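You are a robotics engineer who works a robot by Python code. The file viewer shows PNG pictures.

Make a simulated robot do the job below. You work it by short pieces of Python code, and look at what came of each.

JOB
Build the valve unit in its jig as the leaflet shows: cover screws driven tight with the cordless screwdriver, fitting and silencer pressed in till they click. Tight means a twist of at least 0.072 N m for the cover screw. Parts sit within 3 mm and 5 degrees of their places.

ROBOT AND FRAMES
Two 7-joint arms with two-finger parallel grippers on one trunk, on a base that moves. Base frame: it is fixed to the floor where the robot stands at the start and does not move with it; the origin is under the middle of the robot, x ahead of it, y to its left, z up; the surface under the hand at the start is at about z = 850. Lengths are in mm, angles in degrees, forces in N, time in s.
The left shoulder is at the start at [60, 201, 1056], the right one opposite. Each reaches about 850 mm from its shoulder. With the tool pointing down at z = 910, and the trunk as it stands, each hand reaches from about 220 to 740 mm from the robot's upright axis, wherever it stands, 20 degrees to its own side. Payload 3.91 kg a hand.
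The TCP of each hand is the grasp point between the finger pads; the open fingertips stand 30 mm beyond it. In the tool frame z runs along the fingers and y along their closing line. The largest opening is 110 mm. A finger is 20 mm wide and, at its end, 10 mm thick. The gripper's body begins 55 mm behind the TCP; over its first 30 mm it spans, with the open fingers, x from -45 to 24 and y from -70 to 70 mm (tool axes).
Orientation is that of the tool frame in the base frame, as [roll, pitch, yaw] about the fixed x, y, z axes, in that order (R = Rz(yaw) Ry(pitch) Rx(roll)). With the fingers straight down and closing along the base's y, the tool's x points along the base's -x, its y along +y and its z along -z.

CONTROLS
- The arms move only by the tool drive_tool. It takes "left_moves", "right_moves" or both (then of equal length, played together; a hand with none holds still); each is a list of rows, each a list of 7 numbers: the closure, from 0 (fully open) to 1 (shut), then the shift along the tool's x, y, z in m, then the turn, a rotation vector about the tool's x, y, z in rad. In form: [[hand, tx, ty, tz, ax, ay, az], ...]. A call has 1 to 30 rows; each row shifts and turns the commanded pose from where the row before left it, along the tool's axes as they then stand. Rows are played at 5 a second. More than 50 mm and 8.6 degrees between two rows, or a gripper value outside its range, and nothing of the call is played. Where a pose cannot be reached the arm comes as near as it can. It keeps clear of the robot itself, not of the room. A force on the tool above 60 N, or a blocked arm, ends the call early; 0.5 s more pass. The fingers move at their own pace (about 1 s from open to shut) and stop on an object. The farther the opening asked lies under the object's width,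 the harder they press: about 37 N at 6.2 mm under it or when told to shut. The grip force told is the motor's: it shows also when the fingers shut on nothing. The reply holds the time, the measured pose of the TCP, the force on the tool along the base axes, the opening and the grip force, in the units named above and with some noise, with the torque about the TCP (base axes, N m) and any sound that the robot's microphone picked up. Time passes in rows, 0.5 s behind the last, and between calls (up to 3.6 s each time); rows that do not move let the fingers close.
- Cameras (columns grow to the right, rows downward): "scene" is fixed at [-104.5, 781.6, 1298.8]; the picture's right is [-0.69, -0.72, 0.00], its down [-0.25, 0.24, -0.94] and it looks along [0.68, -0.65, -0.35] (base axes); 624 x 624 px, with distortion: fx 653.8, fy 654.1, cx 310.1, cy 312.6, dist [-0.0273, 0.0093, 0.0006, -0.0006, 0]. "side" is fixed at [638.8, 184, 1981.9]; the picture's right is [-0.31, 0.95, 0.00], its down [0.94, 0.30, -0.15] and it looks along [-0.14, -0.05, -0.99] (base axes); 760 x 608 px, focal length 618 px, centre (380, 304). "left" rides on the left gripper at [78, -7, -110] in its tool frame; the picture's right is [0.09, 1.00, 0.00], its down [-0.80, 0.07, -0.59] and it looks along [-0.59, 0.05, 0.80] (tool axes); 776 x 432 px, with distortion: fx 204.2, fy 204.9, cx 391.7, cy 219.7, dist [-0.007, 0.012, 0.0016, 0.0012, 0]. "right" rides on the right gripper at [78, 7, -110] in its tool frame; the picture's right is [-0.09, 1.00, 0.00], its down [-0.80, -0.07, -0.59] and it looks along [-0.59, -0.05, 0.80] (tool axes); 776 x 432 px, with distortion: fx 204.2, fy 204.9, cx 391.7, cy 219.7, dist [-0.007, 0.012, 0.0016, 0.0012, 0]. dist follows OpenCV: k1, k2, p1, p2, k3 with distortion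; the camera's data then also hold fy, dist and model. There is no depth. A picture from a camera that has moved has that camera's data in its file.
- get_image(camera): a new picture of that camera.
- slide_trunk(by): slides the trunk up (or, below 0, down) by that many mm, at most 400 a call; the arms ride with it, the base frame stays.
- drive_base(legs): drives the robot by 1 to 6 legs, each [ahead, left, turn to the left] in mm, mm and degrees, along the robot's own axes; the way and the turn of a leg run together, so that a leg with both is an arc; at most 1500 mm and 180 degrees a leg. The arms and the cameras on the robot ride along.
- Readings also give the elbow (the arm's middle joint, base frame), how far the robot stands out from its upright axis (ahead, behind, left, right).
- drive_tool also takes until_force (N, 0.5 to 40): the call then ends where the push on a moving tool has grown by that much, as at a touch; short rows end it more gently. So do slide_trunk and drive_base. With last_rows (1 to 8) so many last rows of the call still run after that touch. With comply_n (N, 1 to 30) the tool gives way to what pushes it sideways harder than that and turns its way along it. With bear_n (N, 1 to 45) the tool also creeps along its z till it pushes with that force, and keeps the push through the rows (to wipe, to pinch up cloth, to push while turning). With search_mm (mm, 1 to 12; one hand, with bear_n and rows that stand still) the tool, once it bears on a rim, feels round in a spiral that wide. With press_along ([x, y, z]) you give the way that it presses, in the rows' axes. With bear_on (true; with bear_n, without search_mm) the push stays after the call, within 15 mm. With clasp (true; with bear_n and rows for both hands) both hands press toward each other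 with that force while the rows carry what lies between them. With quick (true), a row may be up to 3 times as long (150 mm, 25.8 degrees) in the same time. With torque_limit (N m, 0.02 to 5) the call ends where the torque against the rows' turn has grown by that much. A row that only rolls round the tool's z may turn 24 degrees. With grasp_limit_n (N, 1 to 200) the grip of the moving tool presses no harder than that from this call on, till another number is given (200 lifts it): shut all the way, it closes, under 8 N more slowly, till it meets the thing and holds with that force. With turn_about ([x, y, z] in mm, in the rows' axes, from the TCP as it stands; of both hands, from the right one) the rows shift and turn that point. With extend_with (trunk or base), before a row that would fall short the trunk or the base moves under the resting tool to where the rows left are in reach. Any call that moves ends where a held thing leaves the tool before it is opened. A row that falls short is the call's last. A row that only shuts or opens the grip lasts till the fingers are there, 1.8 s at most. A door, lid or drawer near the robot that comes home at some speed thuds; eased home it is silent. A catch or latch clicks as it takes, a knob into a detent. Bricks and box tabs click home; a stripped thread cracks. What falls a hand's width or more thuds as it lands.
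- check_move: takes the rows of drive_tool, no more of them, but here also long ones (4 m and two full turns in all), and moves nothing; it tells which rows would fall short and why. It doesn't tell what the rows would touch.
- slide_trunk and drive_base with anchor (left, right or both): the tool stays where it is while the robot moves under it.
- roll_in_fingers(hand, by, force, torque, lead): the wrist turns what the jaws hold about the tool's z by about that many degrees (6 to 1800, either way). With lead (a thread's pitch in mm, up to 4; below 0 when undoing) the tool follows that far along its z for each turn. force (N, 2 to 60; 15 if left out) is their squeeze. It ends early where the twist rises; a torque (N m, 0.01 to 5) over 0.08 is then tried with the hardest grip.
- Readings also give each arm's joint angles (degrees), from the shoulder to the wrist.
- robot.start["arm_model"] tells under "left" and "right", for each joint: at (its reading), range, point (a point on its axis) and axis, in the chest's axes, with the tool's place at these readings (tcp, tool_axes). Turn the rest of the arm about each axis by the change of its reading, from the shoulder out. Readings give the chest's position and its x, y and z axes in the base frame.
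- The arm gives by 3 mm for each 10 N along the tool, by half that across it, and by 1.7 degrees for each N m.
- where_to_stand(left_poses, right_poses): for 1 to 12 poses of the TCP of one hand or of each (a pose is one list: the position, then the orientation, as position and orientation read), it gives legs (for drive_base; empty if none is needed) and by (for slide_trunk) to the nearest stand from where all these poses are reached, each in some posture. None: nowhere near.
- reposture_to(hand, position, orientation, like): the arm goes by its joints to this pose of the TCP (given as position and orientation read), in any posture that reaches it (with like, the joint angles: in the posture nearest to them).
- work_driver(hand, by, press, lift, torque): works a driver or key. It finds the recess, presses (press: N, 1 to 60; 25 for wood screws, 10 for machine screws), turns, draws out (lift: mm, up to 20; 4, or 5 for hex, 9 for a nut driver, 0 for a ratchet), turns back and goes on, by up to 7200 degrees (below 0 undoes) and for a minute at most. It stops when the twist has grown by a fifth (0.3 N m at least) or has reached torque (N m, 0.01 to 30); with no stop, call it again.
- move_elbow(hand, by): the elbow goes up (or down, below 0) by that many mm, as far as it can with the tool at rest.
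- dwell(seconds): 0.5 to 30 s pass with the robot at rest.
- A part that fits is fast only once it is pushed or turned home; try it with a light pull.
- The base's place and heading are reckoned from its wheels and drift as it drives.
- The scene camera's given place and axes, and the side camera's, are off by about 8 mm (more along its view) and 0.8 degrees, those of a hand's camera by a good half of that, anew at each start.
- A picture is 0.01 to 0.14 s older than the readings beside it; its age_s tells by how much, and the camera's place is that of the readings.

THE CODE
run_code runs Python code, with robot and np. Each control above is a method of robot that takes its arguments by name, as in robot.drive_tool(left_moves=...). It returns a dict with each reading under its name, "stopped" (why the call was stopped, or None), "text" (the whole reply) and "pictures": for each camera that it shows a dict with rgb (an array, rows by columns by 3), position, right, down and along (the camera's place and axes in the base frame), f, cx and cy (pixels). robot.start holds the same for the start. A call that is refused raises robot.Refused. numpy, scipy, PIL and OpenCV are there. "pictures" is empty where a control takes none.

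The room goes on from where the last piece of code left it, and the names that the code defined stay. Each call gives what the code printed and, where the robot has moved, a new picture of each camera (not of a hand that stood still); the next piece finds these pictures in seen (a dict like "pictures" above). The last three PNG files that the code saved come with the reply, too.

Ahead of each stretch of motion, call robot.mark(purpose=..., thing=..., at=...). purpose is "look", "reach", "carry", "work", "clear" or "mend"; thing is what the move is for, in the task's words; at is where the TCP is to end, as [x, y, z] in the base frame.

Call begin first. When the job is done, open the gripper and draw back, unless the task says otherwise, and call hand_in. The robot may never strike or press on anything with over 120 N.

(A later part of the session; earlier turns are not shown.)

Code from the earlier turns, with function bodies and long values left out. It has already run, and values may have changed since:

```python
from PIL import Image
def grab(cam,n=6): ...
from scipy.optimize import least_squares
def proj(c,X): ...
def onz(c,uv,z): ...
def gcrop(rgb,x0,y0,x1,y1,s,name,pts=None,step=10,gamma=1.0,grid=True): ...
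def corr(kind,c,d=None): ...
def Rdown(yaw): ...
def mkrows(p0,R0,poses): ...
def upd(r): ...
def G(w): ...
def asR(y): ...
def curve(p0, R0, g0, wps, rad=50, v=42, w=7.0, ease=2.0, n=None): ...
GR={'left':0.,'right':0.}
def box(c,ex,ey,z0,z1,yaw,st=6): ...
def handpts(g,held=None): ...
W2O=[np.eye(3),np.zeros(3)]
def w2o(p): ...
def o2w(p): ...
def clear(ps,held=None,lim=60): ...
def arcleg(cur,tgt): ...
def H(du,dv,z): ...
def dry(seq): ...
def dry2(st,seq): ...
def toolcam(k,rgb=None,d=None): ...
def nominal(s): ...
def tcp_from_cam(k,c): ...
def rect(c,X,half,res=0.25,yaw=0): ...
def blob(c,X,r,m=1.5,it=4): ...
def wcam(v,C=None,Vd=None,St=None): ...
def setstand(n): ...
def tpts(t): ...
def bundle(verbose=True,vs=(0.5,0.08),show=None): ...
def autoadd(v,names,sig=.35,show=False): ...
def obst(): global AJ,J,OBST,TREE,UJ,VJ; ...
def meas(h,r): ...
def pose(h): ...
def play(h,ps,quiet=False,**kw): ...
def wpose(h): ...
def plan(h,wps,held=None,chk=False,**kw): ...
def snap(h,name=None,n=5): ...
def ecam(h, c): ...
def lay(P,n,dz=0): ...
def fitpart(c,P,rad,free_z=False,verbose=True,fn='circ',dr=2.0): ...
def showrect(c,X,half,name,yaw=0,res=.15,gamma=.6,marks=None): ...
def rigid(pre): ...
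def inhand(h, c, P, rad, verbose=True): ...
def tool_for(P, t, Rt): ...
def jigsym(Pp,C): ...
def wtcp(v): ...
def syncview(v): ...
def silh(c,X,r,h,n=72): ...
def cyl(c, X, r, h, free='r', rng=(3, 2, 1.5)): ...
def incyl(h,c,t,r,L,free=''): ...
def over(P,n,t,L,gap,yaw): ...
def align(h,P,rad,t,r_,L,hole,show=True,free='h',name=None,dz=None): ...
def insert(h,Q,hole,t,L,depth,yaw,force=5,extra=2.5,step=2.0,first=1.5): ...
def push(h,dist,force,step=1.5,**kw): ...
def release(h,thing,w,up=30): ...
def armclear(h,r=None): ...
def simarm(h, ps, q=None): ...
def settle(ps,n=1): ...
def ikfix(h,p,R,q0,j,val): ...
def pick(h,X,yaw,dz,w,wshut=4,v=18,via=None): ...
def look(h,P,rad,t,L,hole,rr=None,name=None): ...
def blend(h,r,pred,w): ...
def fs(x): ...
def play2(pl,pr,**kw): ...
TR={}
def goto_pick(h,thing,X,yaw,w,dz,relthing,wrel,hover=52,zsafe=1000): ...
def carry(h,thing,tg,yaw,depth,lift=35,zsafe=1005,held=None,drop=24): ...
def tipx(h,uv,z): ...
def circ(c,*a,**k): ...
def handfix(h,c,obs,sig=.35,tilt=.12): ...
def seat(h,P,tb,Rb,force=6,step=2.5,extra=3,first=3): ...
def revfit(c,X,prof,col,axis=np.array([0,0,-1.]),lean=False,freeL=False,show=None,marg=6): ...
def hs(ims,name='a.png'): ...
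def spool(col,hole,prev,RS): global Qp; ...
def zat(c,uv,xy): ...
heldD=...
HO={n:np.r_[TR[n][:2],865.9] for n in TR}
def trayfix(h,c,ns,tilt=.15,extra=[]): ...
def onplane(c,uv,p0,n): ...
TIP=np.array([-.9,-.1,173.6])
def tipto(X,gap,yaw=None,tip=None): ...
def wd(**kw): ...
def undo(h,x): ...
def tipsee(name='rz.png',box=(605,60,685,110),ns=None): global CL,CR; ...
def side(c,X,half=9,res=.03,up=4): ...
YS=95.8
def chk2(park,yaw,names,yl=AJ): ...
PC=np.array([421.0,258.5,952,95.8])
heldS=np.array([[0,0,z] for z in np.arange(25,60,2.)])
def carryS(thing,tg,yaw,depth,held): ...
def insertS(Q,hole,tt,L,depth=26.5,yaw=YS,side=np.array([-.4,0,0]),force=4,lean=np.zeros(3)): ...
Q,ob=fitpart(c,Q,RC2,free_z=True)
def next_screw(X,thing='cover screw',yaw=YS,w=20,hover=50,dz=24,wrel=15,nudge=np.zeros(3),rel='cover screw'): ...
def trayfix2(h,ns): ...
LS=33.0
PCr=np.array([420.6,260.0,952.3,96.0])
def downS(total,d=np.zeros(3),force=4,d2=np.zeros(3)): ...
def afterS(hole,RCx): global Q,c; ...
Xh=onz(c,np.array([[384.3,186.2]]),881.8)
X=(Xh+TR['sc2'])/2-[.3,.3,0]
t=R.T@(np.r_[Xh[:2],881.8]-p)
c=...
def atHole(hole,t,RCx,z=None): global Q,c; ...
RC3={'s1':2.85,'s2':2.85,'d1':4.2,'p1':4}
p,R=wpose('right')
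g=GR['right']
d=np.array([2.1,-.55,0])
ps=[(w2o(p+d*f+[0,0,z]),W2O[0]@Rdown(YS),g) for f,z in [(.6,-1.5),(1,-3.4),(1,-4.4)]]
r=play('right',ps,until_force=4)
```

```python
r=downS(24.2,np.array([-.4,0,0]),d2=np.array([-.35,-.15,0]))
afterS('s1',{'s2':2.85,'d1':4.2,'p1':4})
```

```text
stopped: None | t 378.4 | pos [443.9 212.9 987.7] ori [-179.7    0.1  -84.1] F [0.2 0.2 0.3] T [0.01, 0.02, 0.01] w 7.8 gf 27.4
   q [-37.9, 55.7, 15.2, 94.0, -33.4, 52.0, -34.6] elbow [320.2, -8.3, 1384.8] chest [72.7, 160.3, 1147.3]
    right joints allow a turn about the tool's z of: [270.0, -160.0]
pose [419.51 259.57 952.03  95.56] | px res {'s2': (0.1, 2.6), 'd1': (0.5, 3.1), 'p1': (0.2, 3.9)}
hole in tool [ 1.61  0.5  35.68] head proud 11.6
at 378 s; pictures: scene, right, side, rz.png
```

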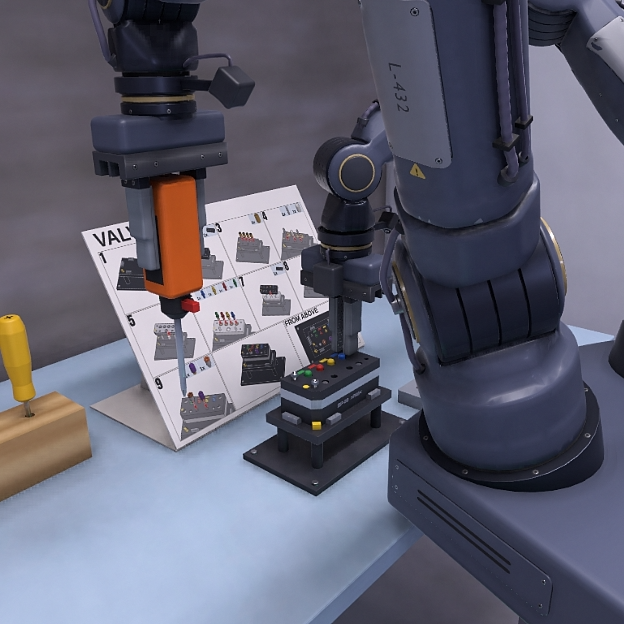

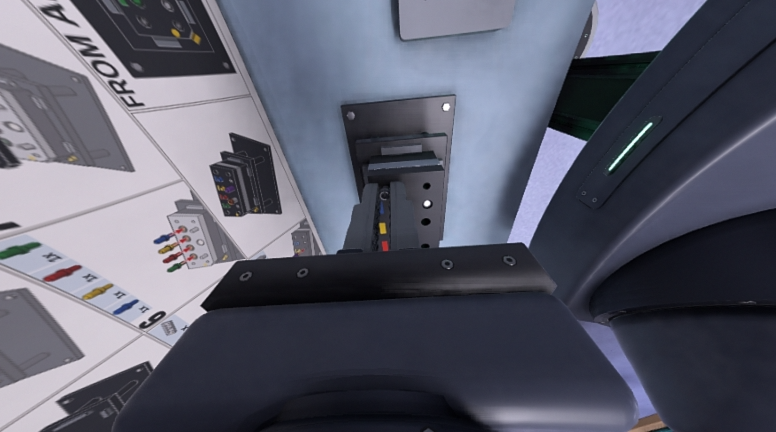

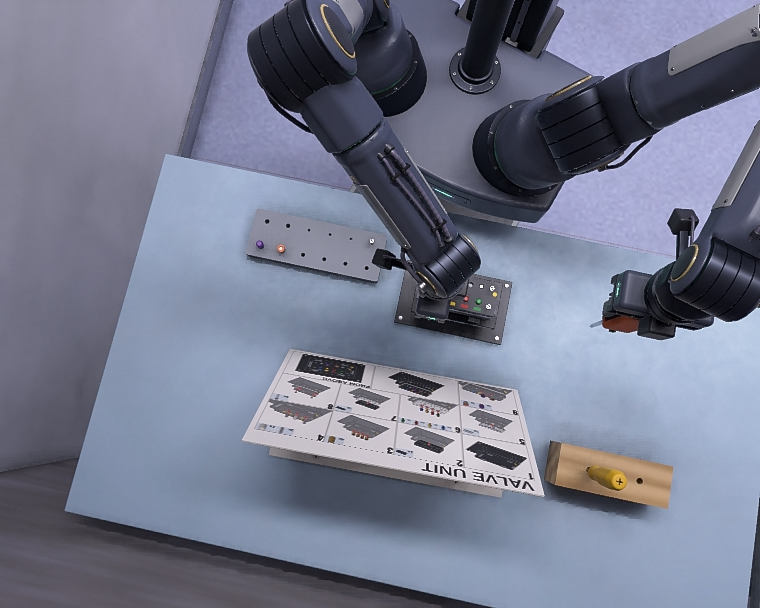

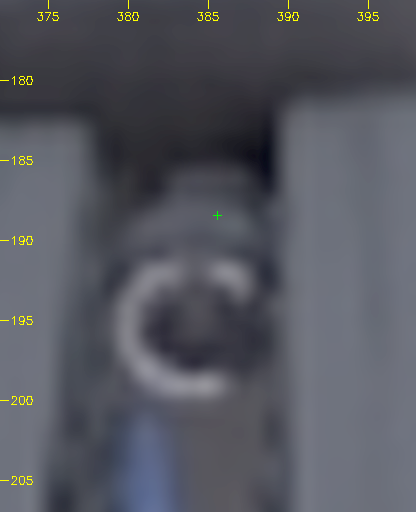

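```python
r=next_screw(TR['sc1']+[0,1.5,0])
c=trayfix2('right',['sc3','sc2','blue','red'])
gcrop(c['rgb'],370,160,410,230,10,'rz.png',step=5,pts=proj(c,[TR['sc1'],HO['sc1']]))
cs=corr('scene',grab('scene',20)); gcrop(cs['rgb'],280,335,380,395,12,'sz.png',step=5,gamma=.6,pts=proj(cs,[lay(PC,k,z) for k in('s3','s4','s1') for z in(0,8)]))
```

```text
8 rows; clear {'jig': (10, 0), 'tray': (12, 7), 'table': (54, 7)}
stopped: None | t 381.2 | pos [366.9  84.8 931.6] ori [-179.8    0.   -84.1] F [-0.2  0.   0.5] T [0.0, -0.02, 0.0] w 19.9 gf 0.0
   q [-31.1, 46.7, 5.7, 123.3, -44.9, 29.6, -30.1] elbow [304.8, -57.5, 1407.7] chest [72.5, 159.9, 1147.3]
    right joints allow a turn about the tool's z of: [300.0, -160.0]
hand fix [-0.12 -1.09 -1.41 -0.02  0.02 -0.05] res [-0.  -0.   0.   0.2 -0.  -0.1  0.1 -0.1]
at 381 s; pictures: scene, right, side, rz.png, sz.png
```

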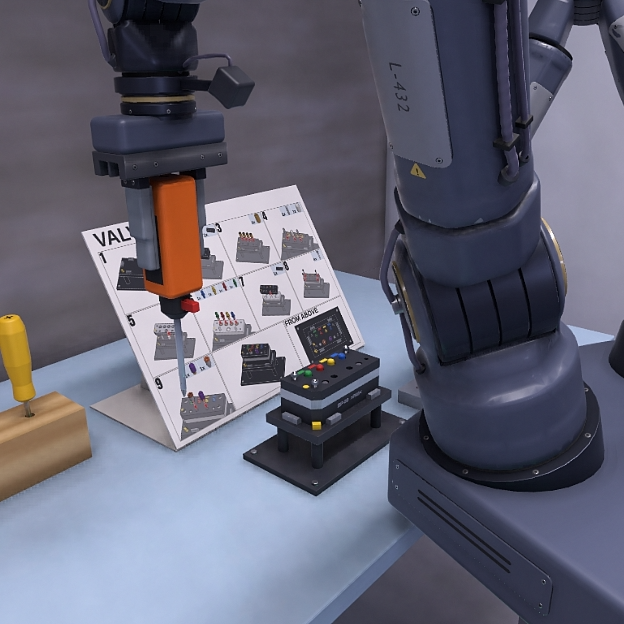

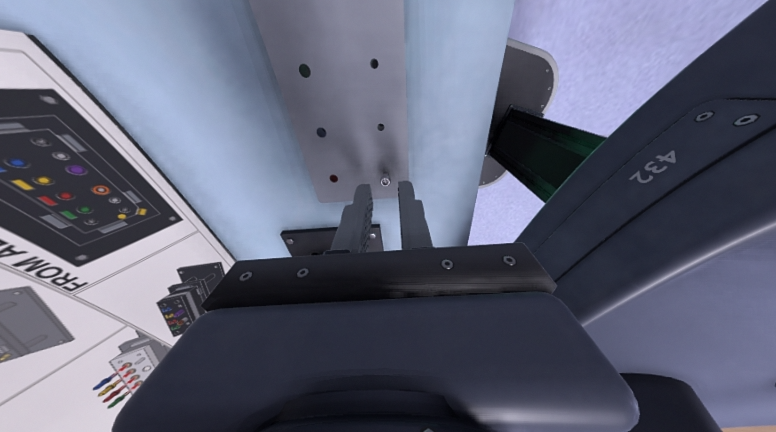

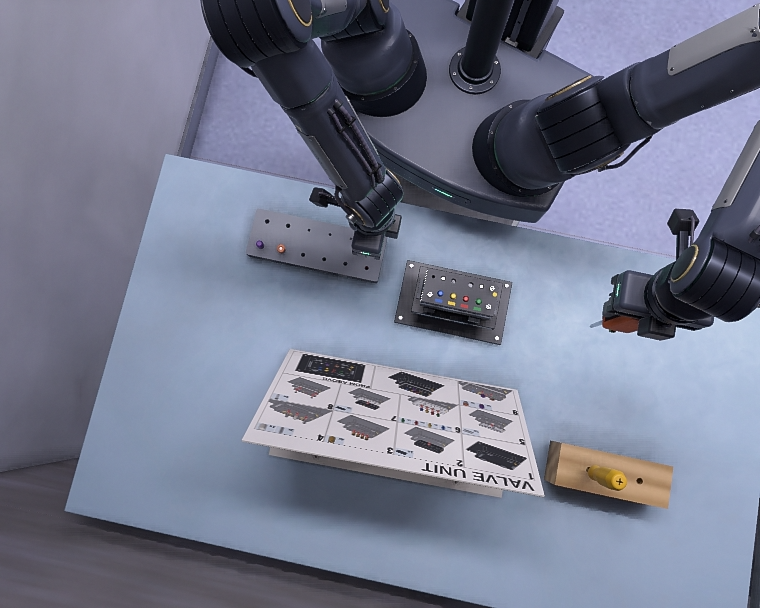

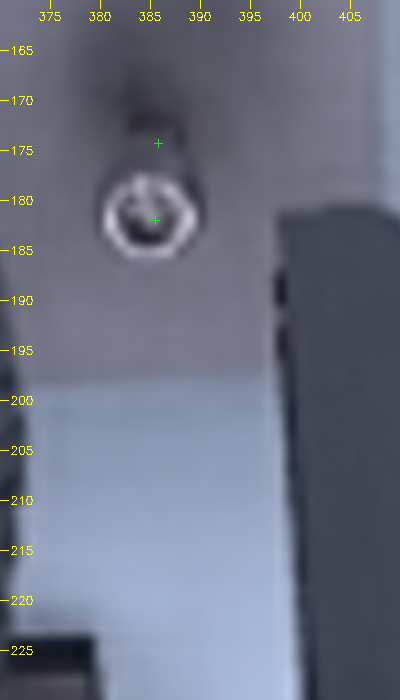

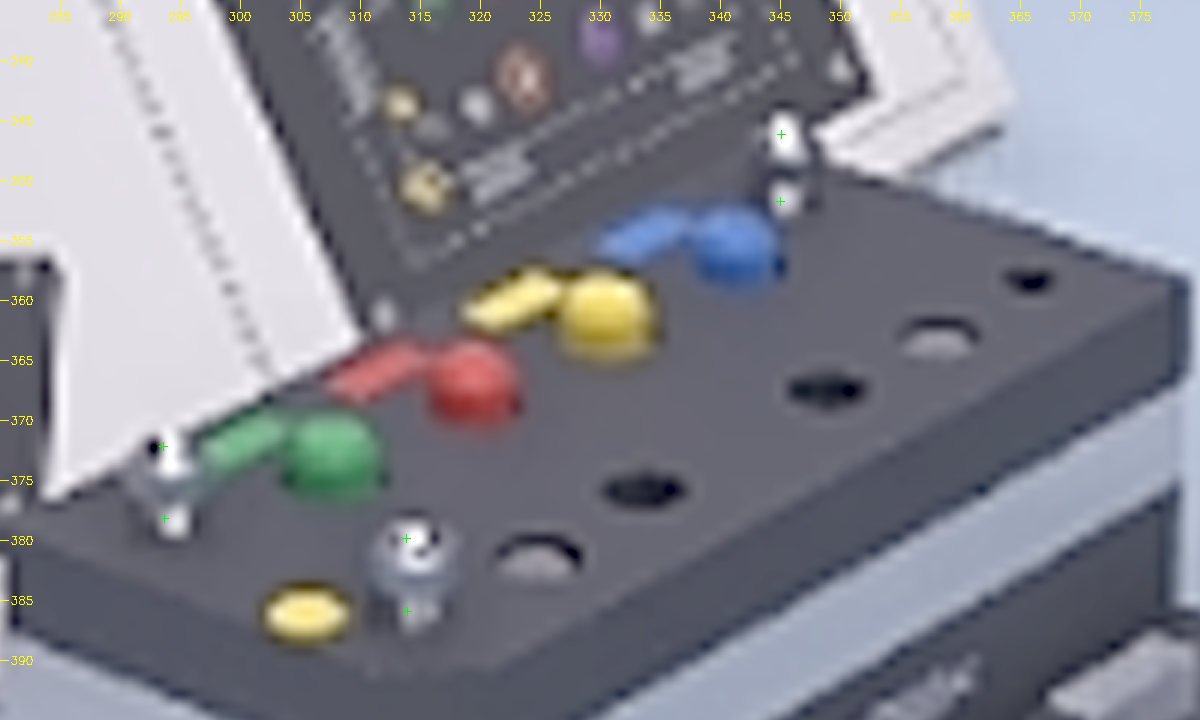

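```python
Xh=onz(c,np.array([[384.9,181.6]]),881.8); print(Xh,TR['sc1'],wpose('right')[0])
X=(Xh+TR['sc1'])/2-[.3,.3,0]
r=pick('right',X,YS,23.8,20,wshut=4)
c=trayfix2('right',['sc3','sc2','blue','red']); p,R=wpose('right'); t=R.T@(np.r_[Xh[:2],881.8]-p); print(t); t[1]=-.4
gcrop(c['rgb'],365,170,405,215,12,'h.png',step=5,pts=proj(c,[p+R@t,HO['sc1']]),gamma=.7)
if 6.5<r['right_grip_width']<9:
    tg=over(PCr,'s2',t,LS,4,YS)+[0,-1.0,0]
    r=carryS('cover screw',tg,YS,28,heldS)
    c=ecam('right',snap('right',n=10)); p,R=wpose('right')
    gcrop(c['rgb'],320,140,440,260,8,'rz.png',pts=proj(c,[lay(PCr,n) for n in ('s1','s2','p1','p2','d1','d2')]+[p+R@(t+[0,0,LS]),lay(PCr,'s1',8)]),gamma=.6)
```

```text
[364.64  82.3  881.8 ] [364.11  82.71 881.68] [364.2   83.72 930.22]
4 rows; clear {'tray': (1, 2), 'table': (28, 3)}
stopped: None | t 383.3 | pos [366.6  83.8 906.3] ori [-179.9    0.   -84. ] F [1.  1.5 3.8] T [0.02, 0.0, 0.01] w 7.8 gf 27.6
   q [-32.6, 51.1, 2.1, 123.2, -48.1, 24.8, -27.3] elbow [317.2, -40.8, 1394.5] chest [72.5, 160.0, 1147.4]
    right joints allow a turn about the tool's z of: [300.0, -160.0]
hand fix [-0.87 -0.78 -0.98 -0.02  0.02 -0.09] res [ 0.  -0.   0.   0.2 -0.  -0.1  0.  -0.1]
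[-0.09 -1.44 23.02]
9 rows; clear {'tray': (1, 0), 'table': (7, 0), 'jig': (2, 8)}
stopped: None | t 385.6 | pos [ 410.1  208.2 1014.2] ori [180.   -0.1 -84. ] F [-0.7 -0.8 -0.2] T [0.0, 0.02, 0.03] w 7.7 gf 27.4
   q [-39.4, 49.9, 16.8, 99.8, -31.9, 53.0, -32.0] elbow [300.0, -14.3, 1409.6] chest [72.5, 160.2, 1147.3]
    right joints allow a turn about the tool's z of: [270.0, -160.0]
at 386 s; pictures: scene, right, side, h.png, rz.png
```

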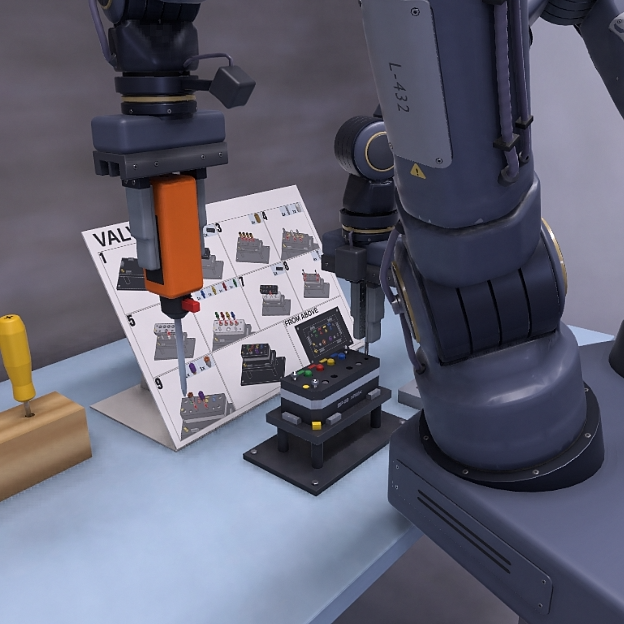

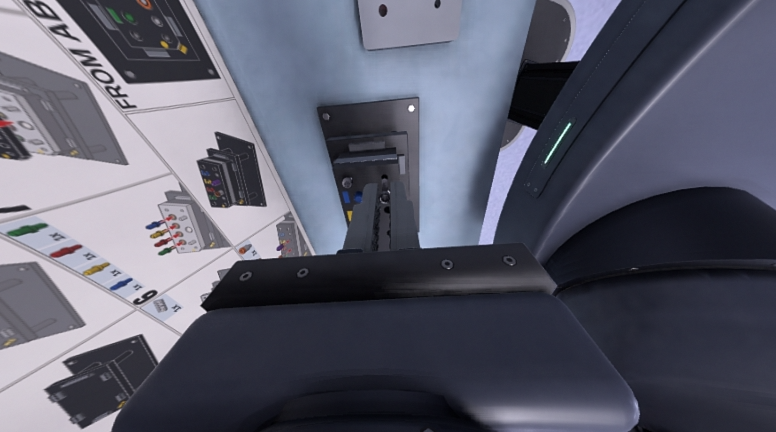

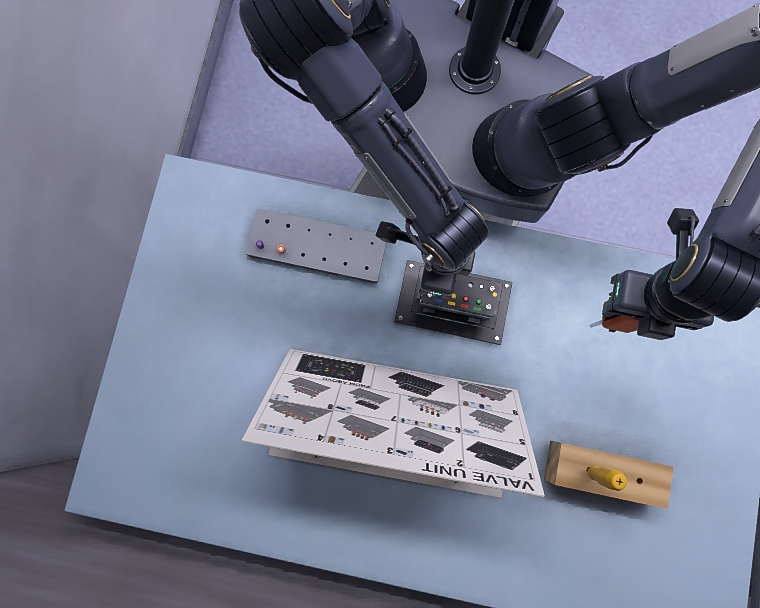

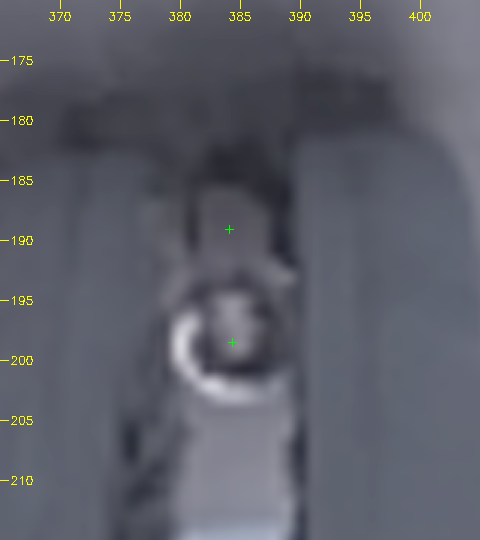

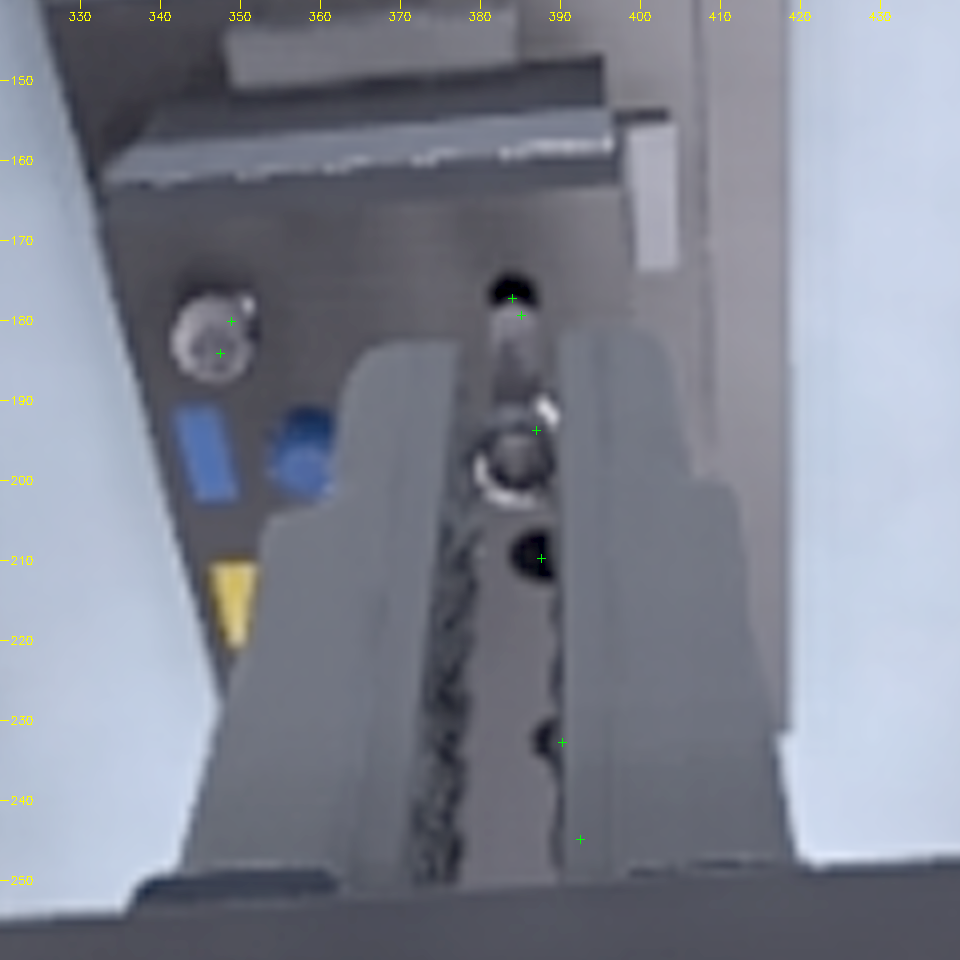

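```python
c=ecam('right',snap('right',n=20)); p,R=wpose('right'); print(p)
a=gcrop(c['rgb'],372,165,398,207,18,None,step=5,pts=proj(c,[lay(PCr,'s2'),p+R@(t+[0,0,LS]),p+R@t]),gamma=.7)
cs=corr('scene',grab('scene',20)); u=proj(cs,[lay(PC,'s2'),lay(PC,'s2',5),lay(PC,'s2',20)]); print(u)
b=gcrop(cs['rgb'],u[0,0]-15,u[0,1]-32,u[0,0]+15,u[0,1]+10,18,None,step=5,pts=u,gamma=.6)
n=min(len(a),len(b)); Image.fromarray(np.hstack([a[:n],b[:n]])).save('rz.png')
```

```text
[ 408.49  208.06 1013.64]
[[364.75 358.24]
 [364.82 354.67]
 [365.03 343.87]]
at 386 s; pictures: rz.png
```

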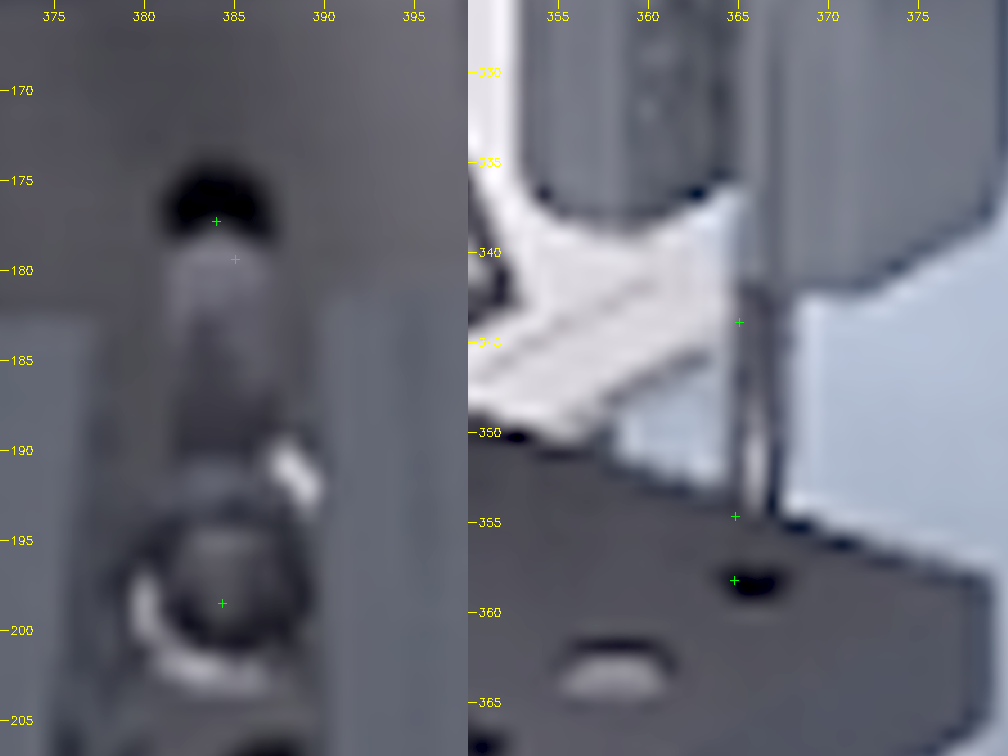

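```python
r=downS(27.7,np.array([-.25,-.55,0]),d2=np.array([0,-.25,0]))
cs=corr('scene',grab('scene',10)); gcrop(cs['rgb'],335,325,395,375,12,'sz.png',step=5,gamma=.6,pts=proj(cs,[lay(PC,'s2'),lay(PC,'s2',8)]))
```

```text
stopped: None | t 388.8 | pos [411.  208.5 986.9] ori [180.   -0.1 -84. ] F [ 0.5 -0.5  0.5] T [0.04, -0.02, 0.02] w 7.7 gf 27.9
   q [-39.4, 53.2, 15.2, 100.3, -33.7, 49.2, -31.0] elbow [310.1, -7.2, 1395.6] chest [72.6, 160.2, 1147.3]
    right joints allow a turn about the tool's z of: [270.0, -160.0]
at 389 s; pictures: scene, right, side, sz.png
```

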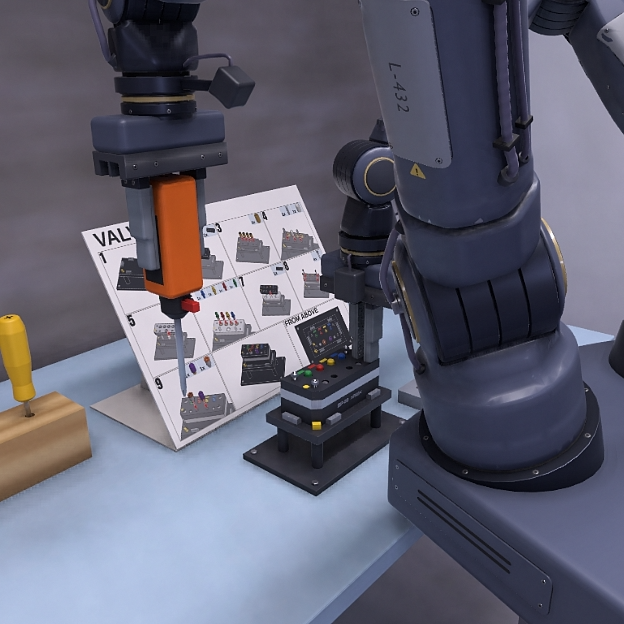

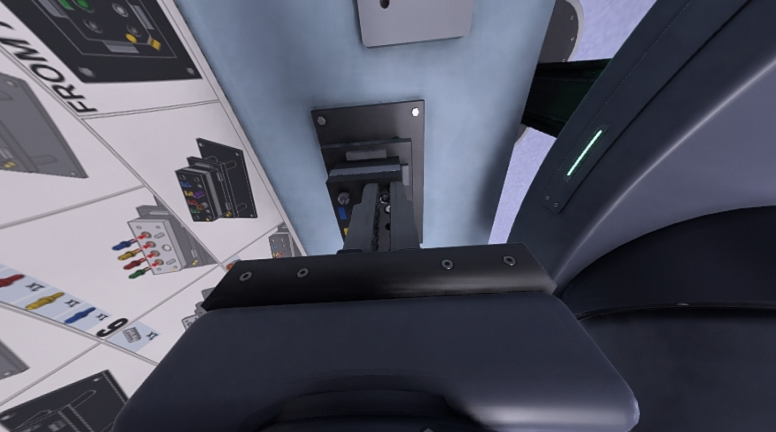

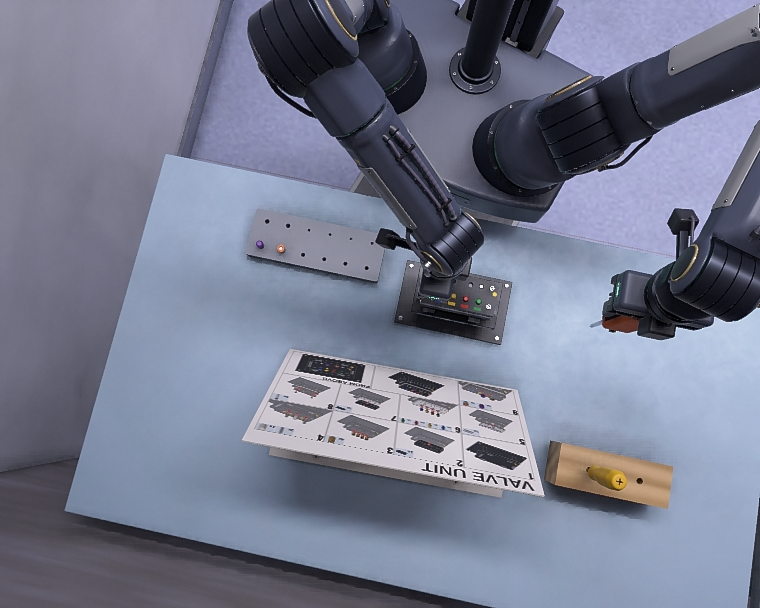

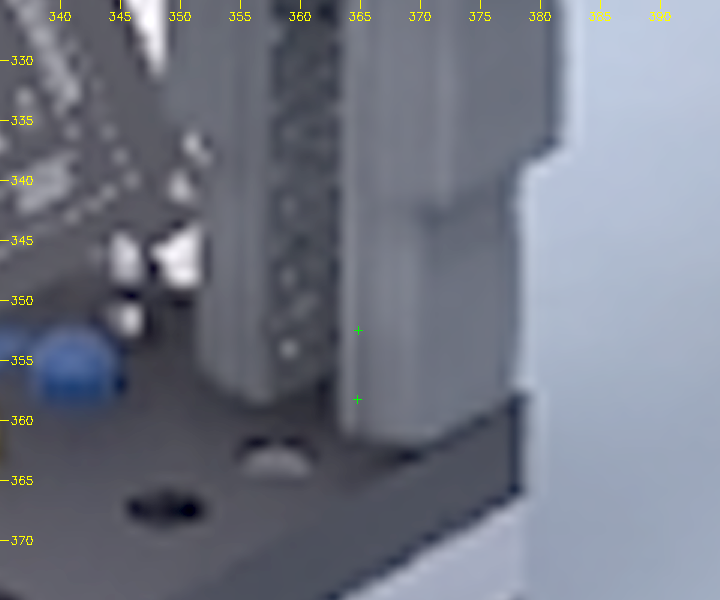

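```python
h='right'; p0=wpose(h)[0]
robot.mark(purpose='clear',thing='cover screw',at=list(map(float,w2o(p0+[0,0,30]))))
play(h,[(pose(h)[0],pose(h)[1],G(15))]*2,quiet=True)
XF=TR['fit']
pr=settle(plan('right',[(p0+[0,0,38],YS,GR[h],16),(np.array([412,140,p0[2]+36]),YS,G(22),40),(XF+[0,14,82],YS,G(30),28),(XF+[0,0,54],YS,G(30))]))
HS={k:lay(PC,k,8.0) for k in('s1','s2','s3','s4')}
tg=tipto(HS['s3'],9,AJ); pL=wpose('left')[0]
pl=plan('left',[(tg+[0,14,20],AJ,1.0,18),(tg,AJ,1.0)],heldD,v=28)
pl=[(pose('left')[0],pose('left')[1],1.0)]*4+settle(pl,3)
n=max(len(pl),len(pr)); pl+=[pl[-1]]*(n-len(pl)); pr+=[pr[-1]]*(n-len(pr))
tx=robot.check_move(left_moves=mkrows(*pose('left'),pl),right_moves=mkrows(*pose('right'),pr))['text']; print(tx)
if 'every row' in tx:
    robot.mark(purpose='reach',thing='cover screw, with the cordless screwdriver',at=list(map(float,w2o(tg))))
    r=play2(pl,pr)
    c=ecam('left',snap('left',n=10)); p,R=wpose('left')
    gcrop(c['rgb'],270,90,440,200,7,'lz.png',pts=proj(c,[lay(PC,n) for n in ('p1','p2','d1','d2','dot')]+list(HS.values())+[p+R@TIP]),gamma=.6)
    cs=corr('scene',grab('scene',16)); gcrop(cs['rgb'],275,335,385,395,11,'sz.png',step=5,gamma=.6,pts=proj(cs,list(HS.values())+[p+R@TIP]))
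```

```text
10 rows; clear {'jig': (11, 0), 'tray': (16, 9), 'table': (59, 9)}
9 rows; clear {'jig': (13, 8)}
every row is in reach
stopped: None | t 393.4 | pos [ 433.9  309.1 1145.1] ori [-179.8    0.3 -174.1] F [ 0.3  0.1 -3.1] T [0.0, 0.03, -0.01] w 41.8 gf 36.6
   q [-34.9, -2.9, -23.5, 119.1, -22.5, 68.9, 39.0] elbow [186.3, 469.1, 1460.9] chest [72.2, 159.6, 1145.9]
    left joints allow a turn about the tool's z of: [210.0, -130.0] / right joints allow a turn about the tool's z of: [330.0, -130.0]
stopped: None | t 393.4 | pos [431.8 -72.  932.9] ori [179.8   0.1 -83.8] F [ 0.3 -0.1 -0.6] T [0.01, 0.02, 0.0] w 29.7 gf 0.0
   q [-3.1, 40.1, 5.9, 115.9, -43.7, 35.4, -62.3] elbow [284.4, -174.1, 1396.2] chest [72.2, 159.6, 1145.9]
    left joints allow a turn about the tool's z of: [210.0, -130.0] / right joints allow a turn about the tool's z of: [330.0, -130.0]
at 393 s; pictures: scene, right, left, side, lz.png, sz.png
```

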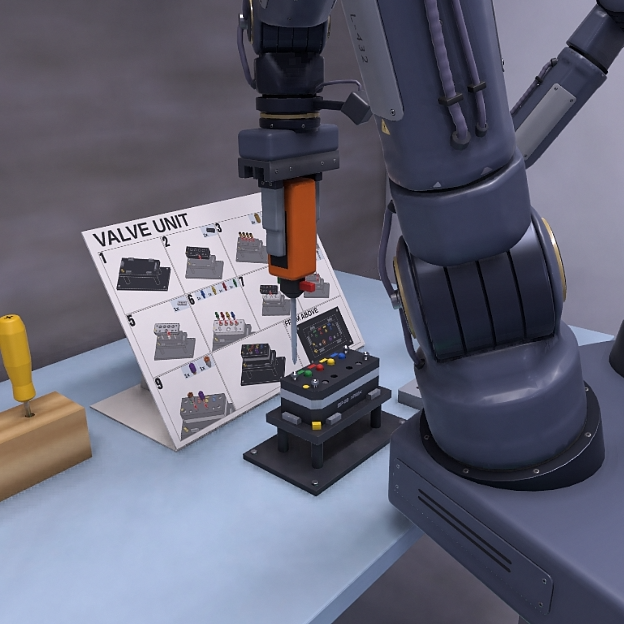

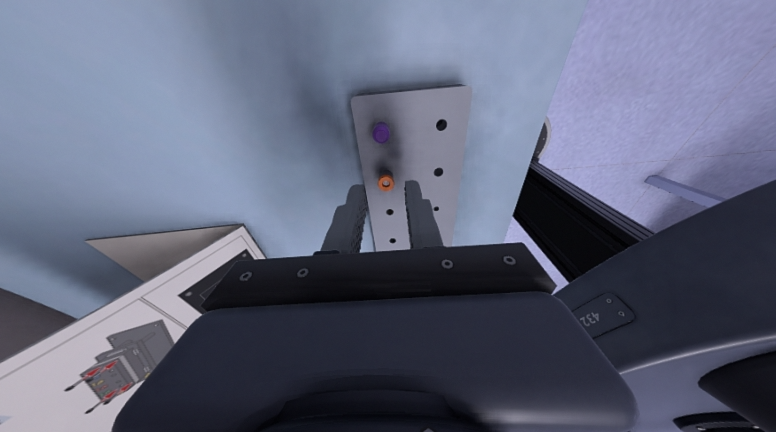

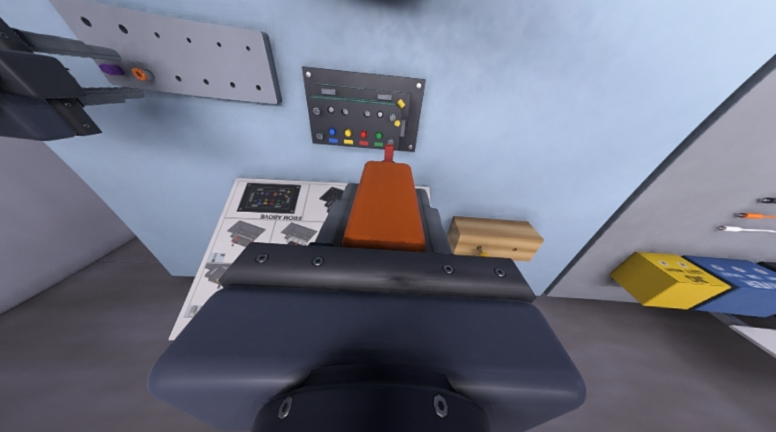

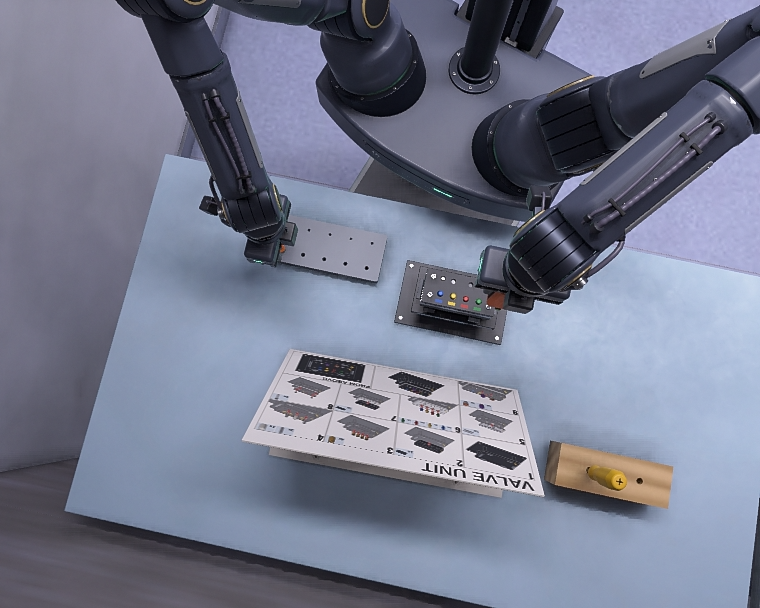

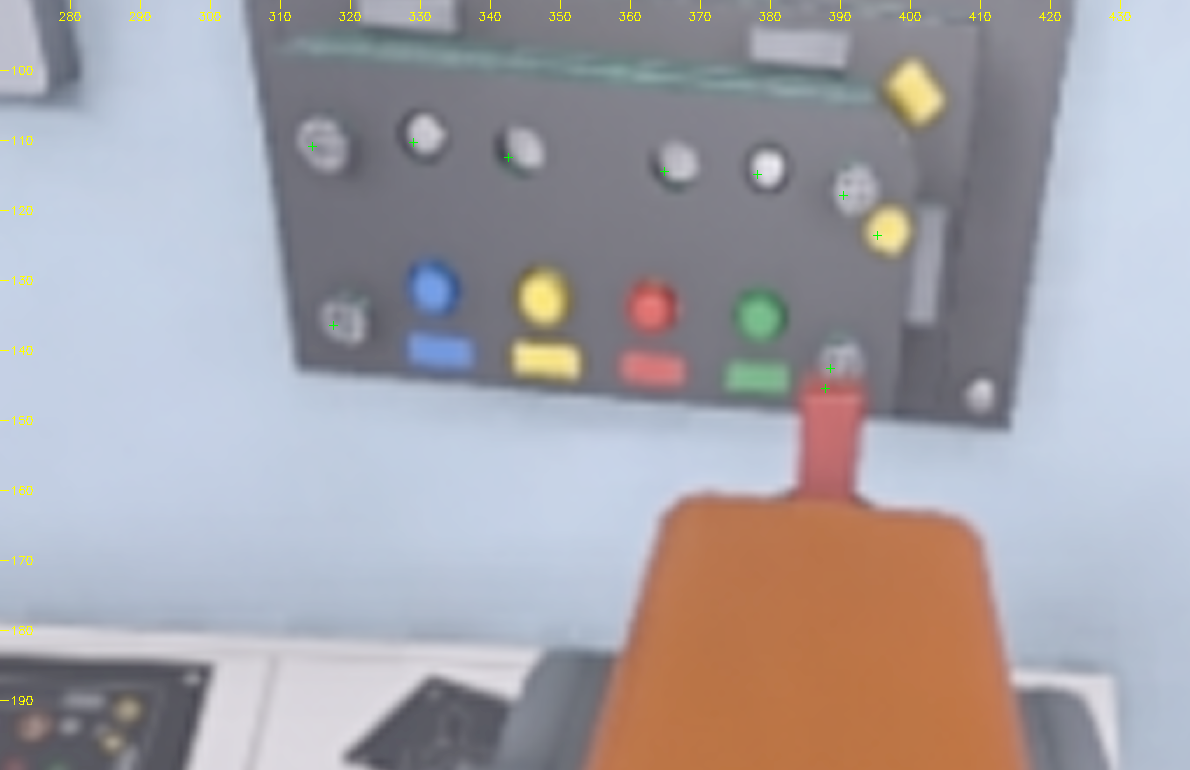

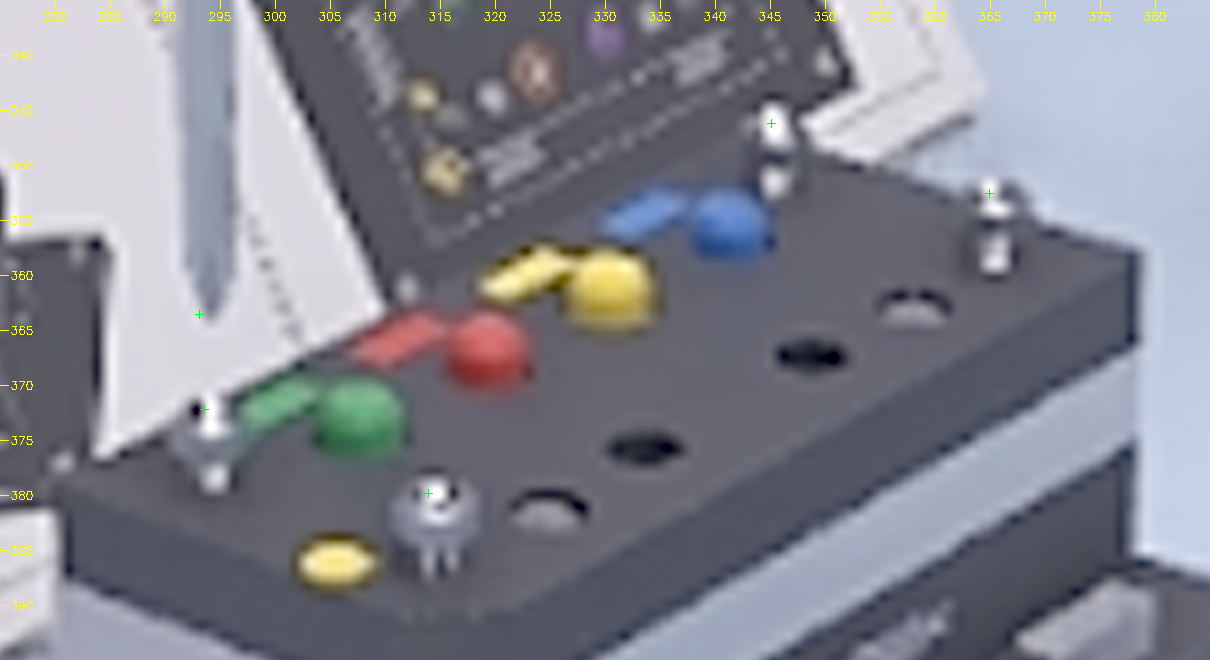

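```python
def colblob(c,X,col,r):
    X=np.array(X,float).copy()
    for i in range(5):
        im,D=rect(c,X,r+3); im=im.astype(float); ch=im-im.mean(2,keepdims=True); s=ch@np.array(col); rr=np.linalg.norm(D,axis=2)
        s=s-np.median(s[(rr>r+1.5)&(rr<r+3)]); w=np.clip(s/np.percentile(s[rr<r*.6],60)-.25,0,.5)*(rr<r+1.5)
        X+=(w[...,None]*D).sum((0,1))/w.sum()
    return proj(c,X)[0],X
COL={'b1':[-1,-.2,1.2],'b2':[.6,.4,-1],'b3':[1,-.5,-.5],'b4':[-.7,1,-.3],'dot':[.6,.4,-1]}
c=ecam('left',snap('left',n=24))
Q,ob=fitpart(c,PC+[-1,2,0,0],{'d1':4.2,'d2':4.2,'p1':4,'p2':4,'dot':4},dr=1.5)
for k,col in COL.items():
    u,Xb=colblob(c,lay(Q,k,0 if k=='dot' else 4),col,4.2 if k=='dot' else 5); print(k,Xb-lay(Q,k))
ims=[showrect(c,lay(Q,k,8),7,None,res=.05,gamma=.6,marks=[np.r_[lay(Q,k,8),4]]) for k in('s1','s2','s3','s4')]
Image.fromarray(np.hstack(ims)).save('h.png')
p,R=wpose('left'); T=p+R@TIP; print('tip',T,'head',lay(Q,'s3',8),lay(Q,'s3',8)-T, R[:,2])
```

```text
pose [419.24 260.66 952.    95.42] | px res {'d1': (0.2, 3.2), 'd2': (0.3, 3.1), 'p1': (0.6, 3.3), 'p2': (0.4, 3.4), 'dot': (0.2, 4.0)}
b1 [0.14 0.17 4.  ]
b2 [0.   0.13 4.  ]
b3 [-0.06 -0.23  4.  ]
b4 [-0.46 -0.34  4.  ]
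dot [ 0.04 -0.22  0.  ]
tip [433.   309.2  970.75] head [430.45 311.95 960.  ] [ -2.55   2.75 -10.75] [ 0. -0. -1.]
at 393 s; pictures: h.png
```

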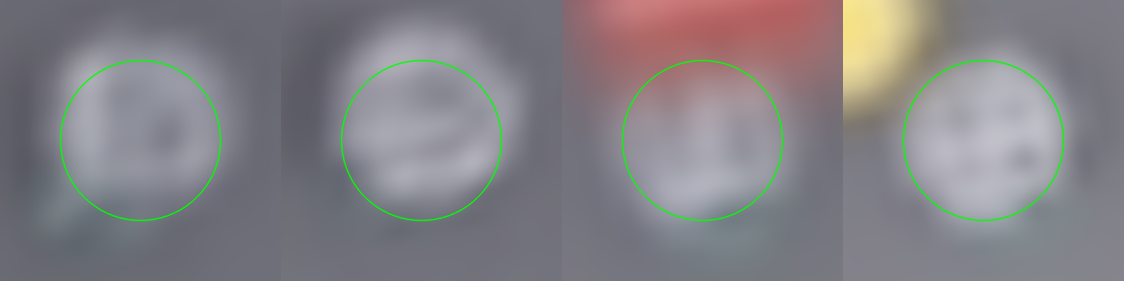

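```python
HOFF={'s1':[.8,-.2,0],'s2':[1.1,-.3,0],'s3':[.6,-.1,0],'s4':[.3,0,0]}
def coverfit(c,P0,skip=()):
    P=np.array(P0,float)
    for it in range(2):
        ob={k:colblob(c,lay(P,k,0 if k=='dot' else 4),col,4.2 if k=='dot' else 5)[0] for k,col in COL.items() if k not in skip}
        for k in('d1','d2'):
            if k not in skip and it: ob[k]=circ(c,lay(P,k),4.2,1.2)[0]
        f=lambda x:(proj(c,[lay([x[0],x[1],952,x[2]],k,4 if k[0]=='b' else 0) for k in ob])-np.array(list(ob.values()))).ravel()
        s=least_squares(lambda x:np.r_[f(x),(x[2]-95.6)*1.],[P[0],P[1],P[3]],loss='soft_l1',f_scale=.3); P=np.array([s.x[0],s.x[1],952,s.x[2]])
    print('cover',P,'res',dict(zip(ob,np.linalg.norm(f(s.x).reshape(-1,2),axis=1).round(1)))); return P
def aim(k,skip=(),show=True):
    global Q,c,cs
    c=ecam('left',snap('left',n=16)); Q=coverfit(c,PC+[-1,1,0,0],skip); p,R=wpose('left'); T=p+R@TIP
    d=lay(Q,k,8)+HOFF[k]-T; print('head - tip',d,'axis',R[:,2].round(3))
    if show:
        cs=corr('scene',grab('scene',16)); u=proj(cs,[lay(PC,k,8),lay(PC,k,20)])
        b=gcrop(cs['rgb'],u[0,0]-15,u[0,1]-22,u[0,0]+15,u[0,1]+12,18,None,step=5,pts=u,gamma=.6)
        a=gcrop(c['rgb'],374,126,404,160,18,None,step=5,pts=proj(c,[T,T+[0,0,d[2]],T+d]),gamma=.6)
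        n=min(len(a),len(b)); Image.fromarray(np.hstack([a[:n],b[:n]])).save('aim.png')
    return d
def nudge(d,gap=5,f=.85,yaw=AJ):
    p,R=wpose('left'); T=p+R@TIP; T1=T+np.r_[d[:2]*f,d[2]+gap]
    ps=[(w2o(tipto(T+(T1-T)*a,0,yaw)),W2O[0]@Rdown(yaw),1.0) for a in(.4,.8,1,1)]
    return play('left',ps,until_force=4)
d=aim('s3',show=False)
r=nudge(d)
d=aim('s3')
```

```text
cover [419.31 260.51 952.    95.6 ] res {'b1': np.float64(0.2), 'b2': np.float64(0.2), 'b3': np.float64(0.1), 'b4': np.float64(0.3), 'dot': np.float64(0.1), 'd1': np.float64(0.0), 'd2': np.float64(0.2)}
head - tip [ -2.05   2.53 -10.75] axis [ 0. -0. -1.]
stopped: None | t 394.5 | pos [ 430.9  311.  1139.2] ori [-179.8    0.3 -174.1] F [-0.9  0.4 -3. ] T [0.02, 0.02, -0.01] w 41.8 gf 36.8
   q [-34.6, -3.3, -23.7, 120.4, -22.9, 67.8, 39.0] elbow [185.0, 468.0, 1459.3] chest [72.2, 159.6, 1145.9]
    left joints allow a turn about the tool's z of: [210.0, -130.0]
cover [420.96 259.55 952.    95.65] res {'b1': np.float64(0.4), 'b2': np.float64(0.3), 'b3': np.float64(0.1), 'b4': np.float64(0.4), 'dot': np.float64(0.2), 'd1': np.float64(0.2), 'd2': np.float64(0.2)}
head - tip [ 1.43 -0.31 -5.21] axis [ 0. -0. -1.]
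at 394 s; pictures: scene, left, side, aim.png
```

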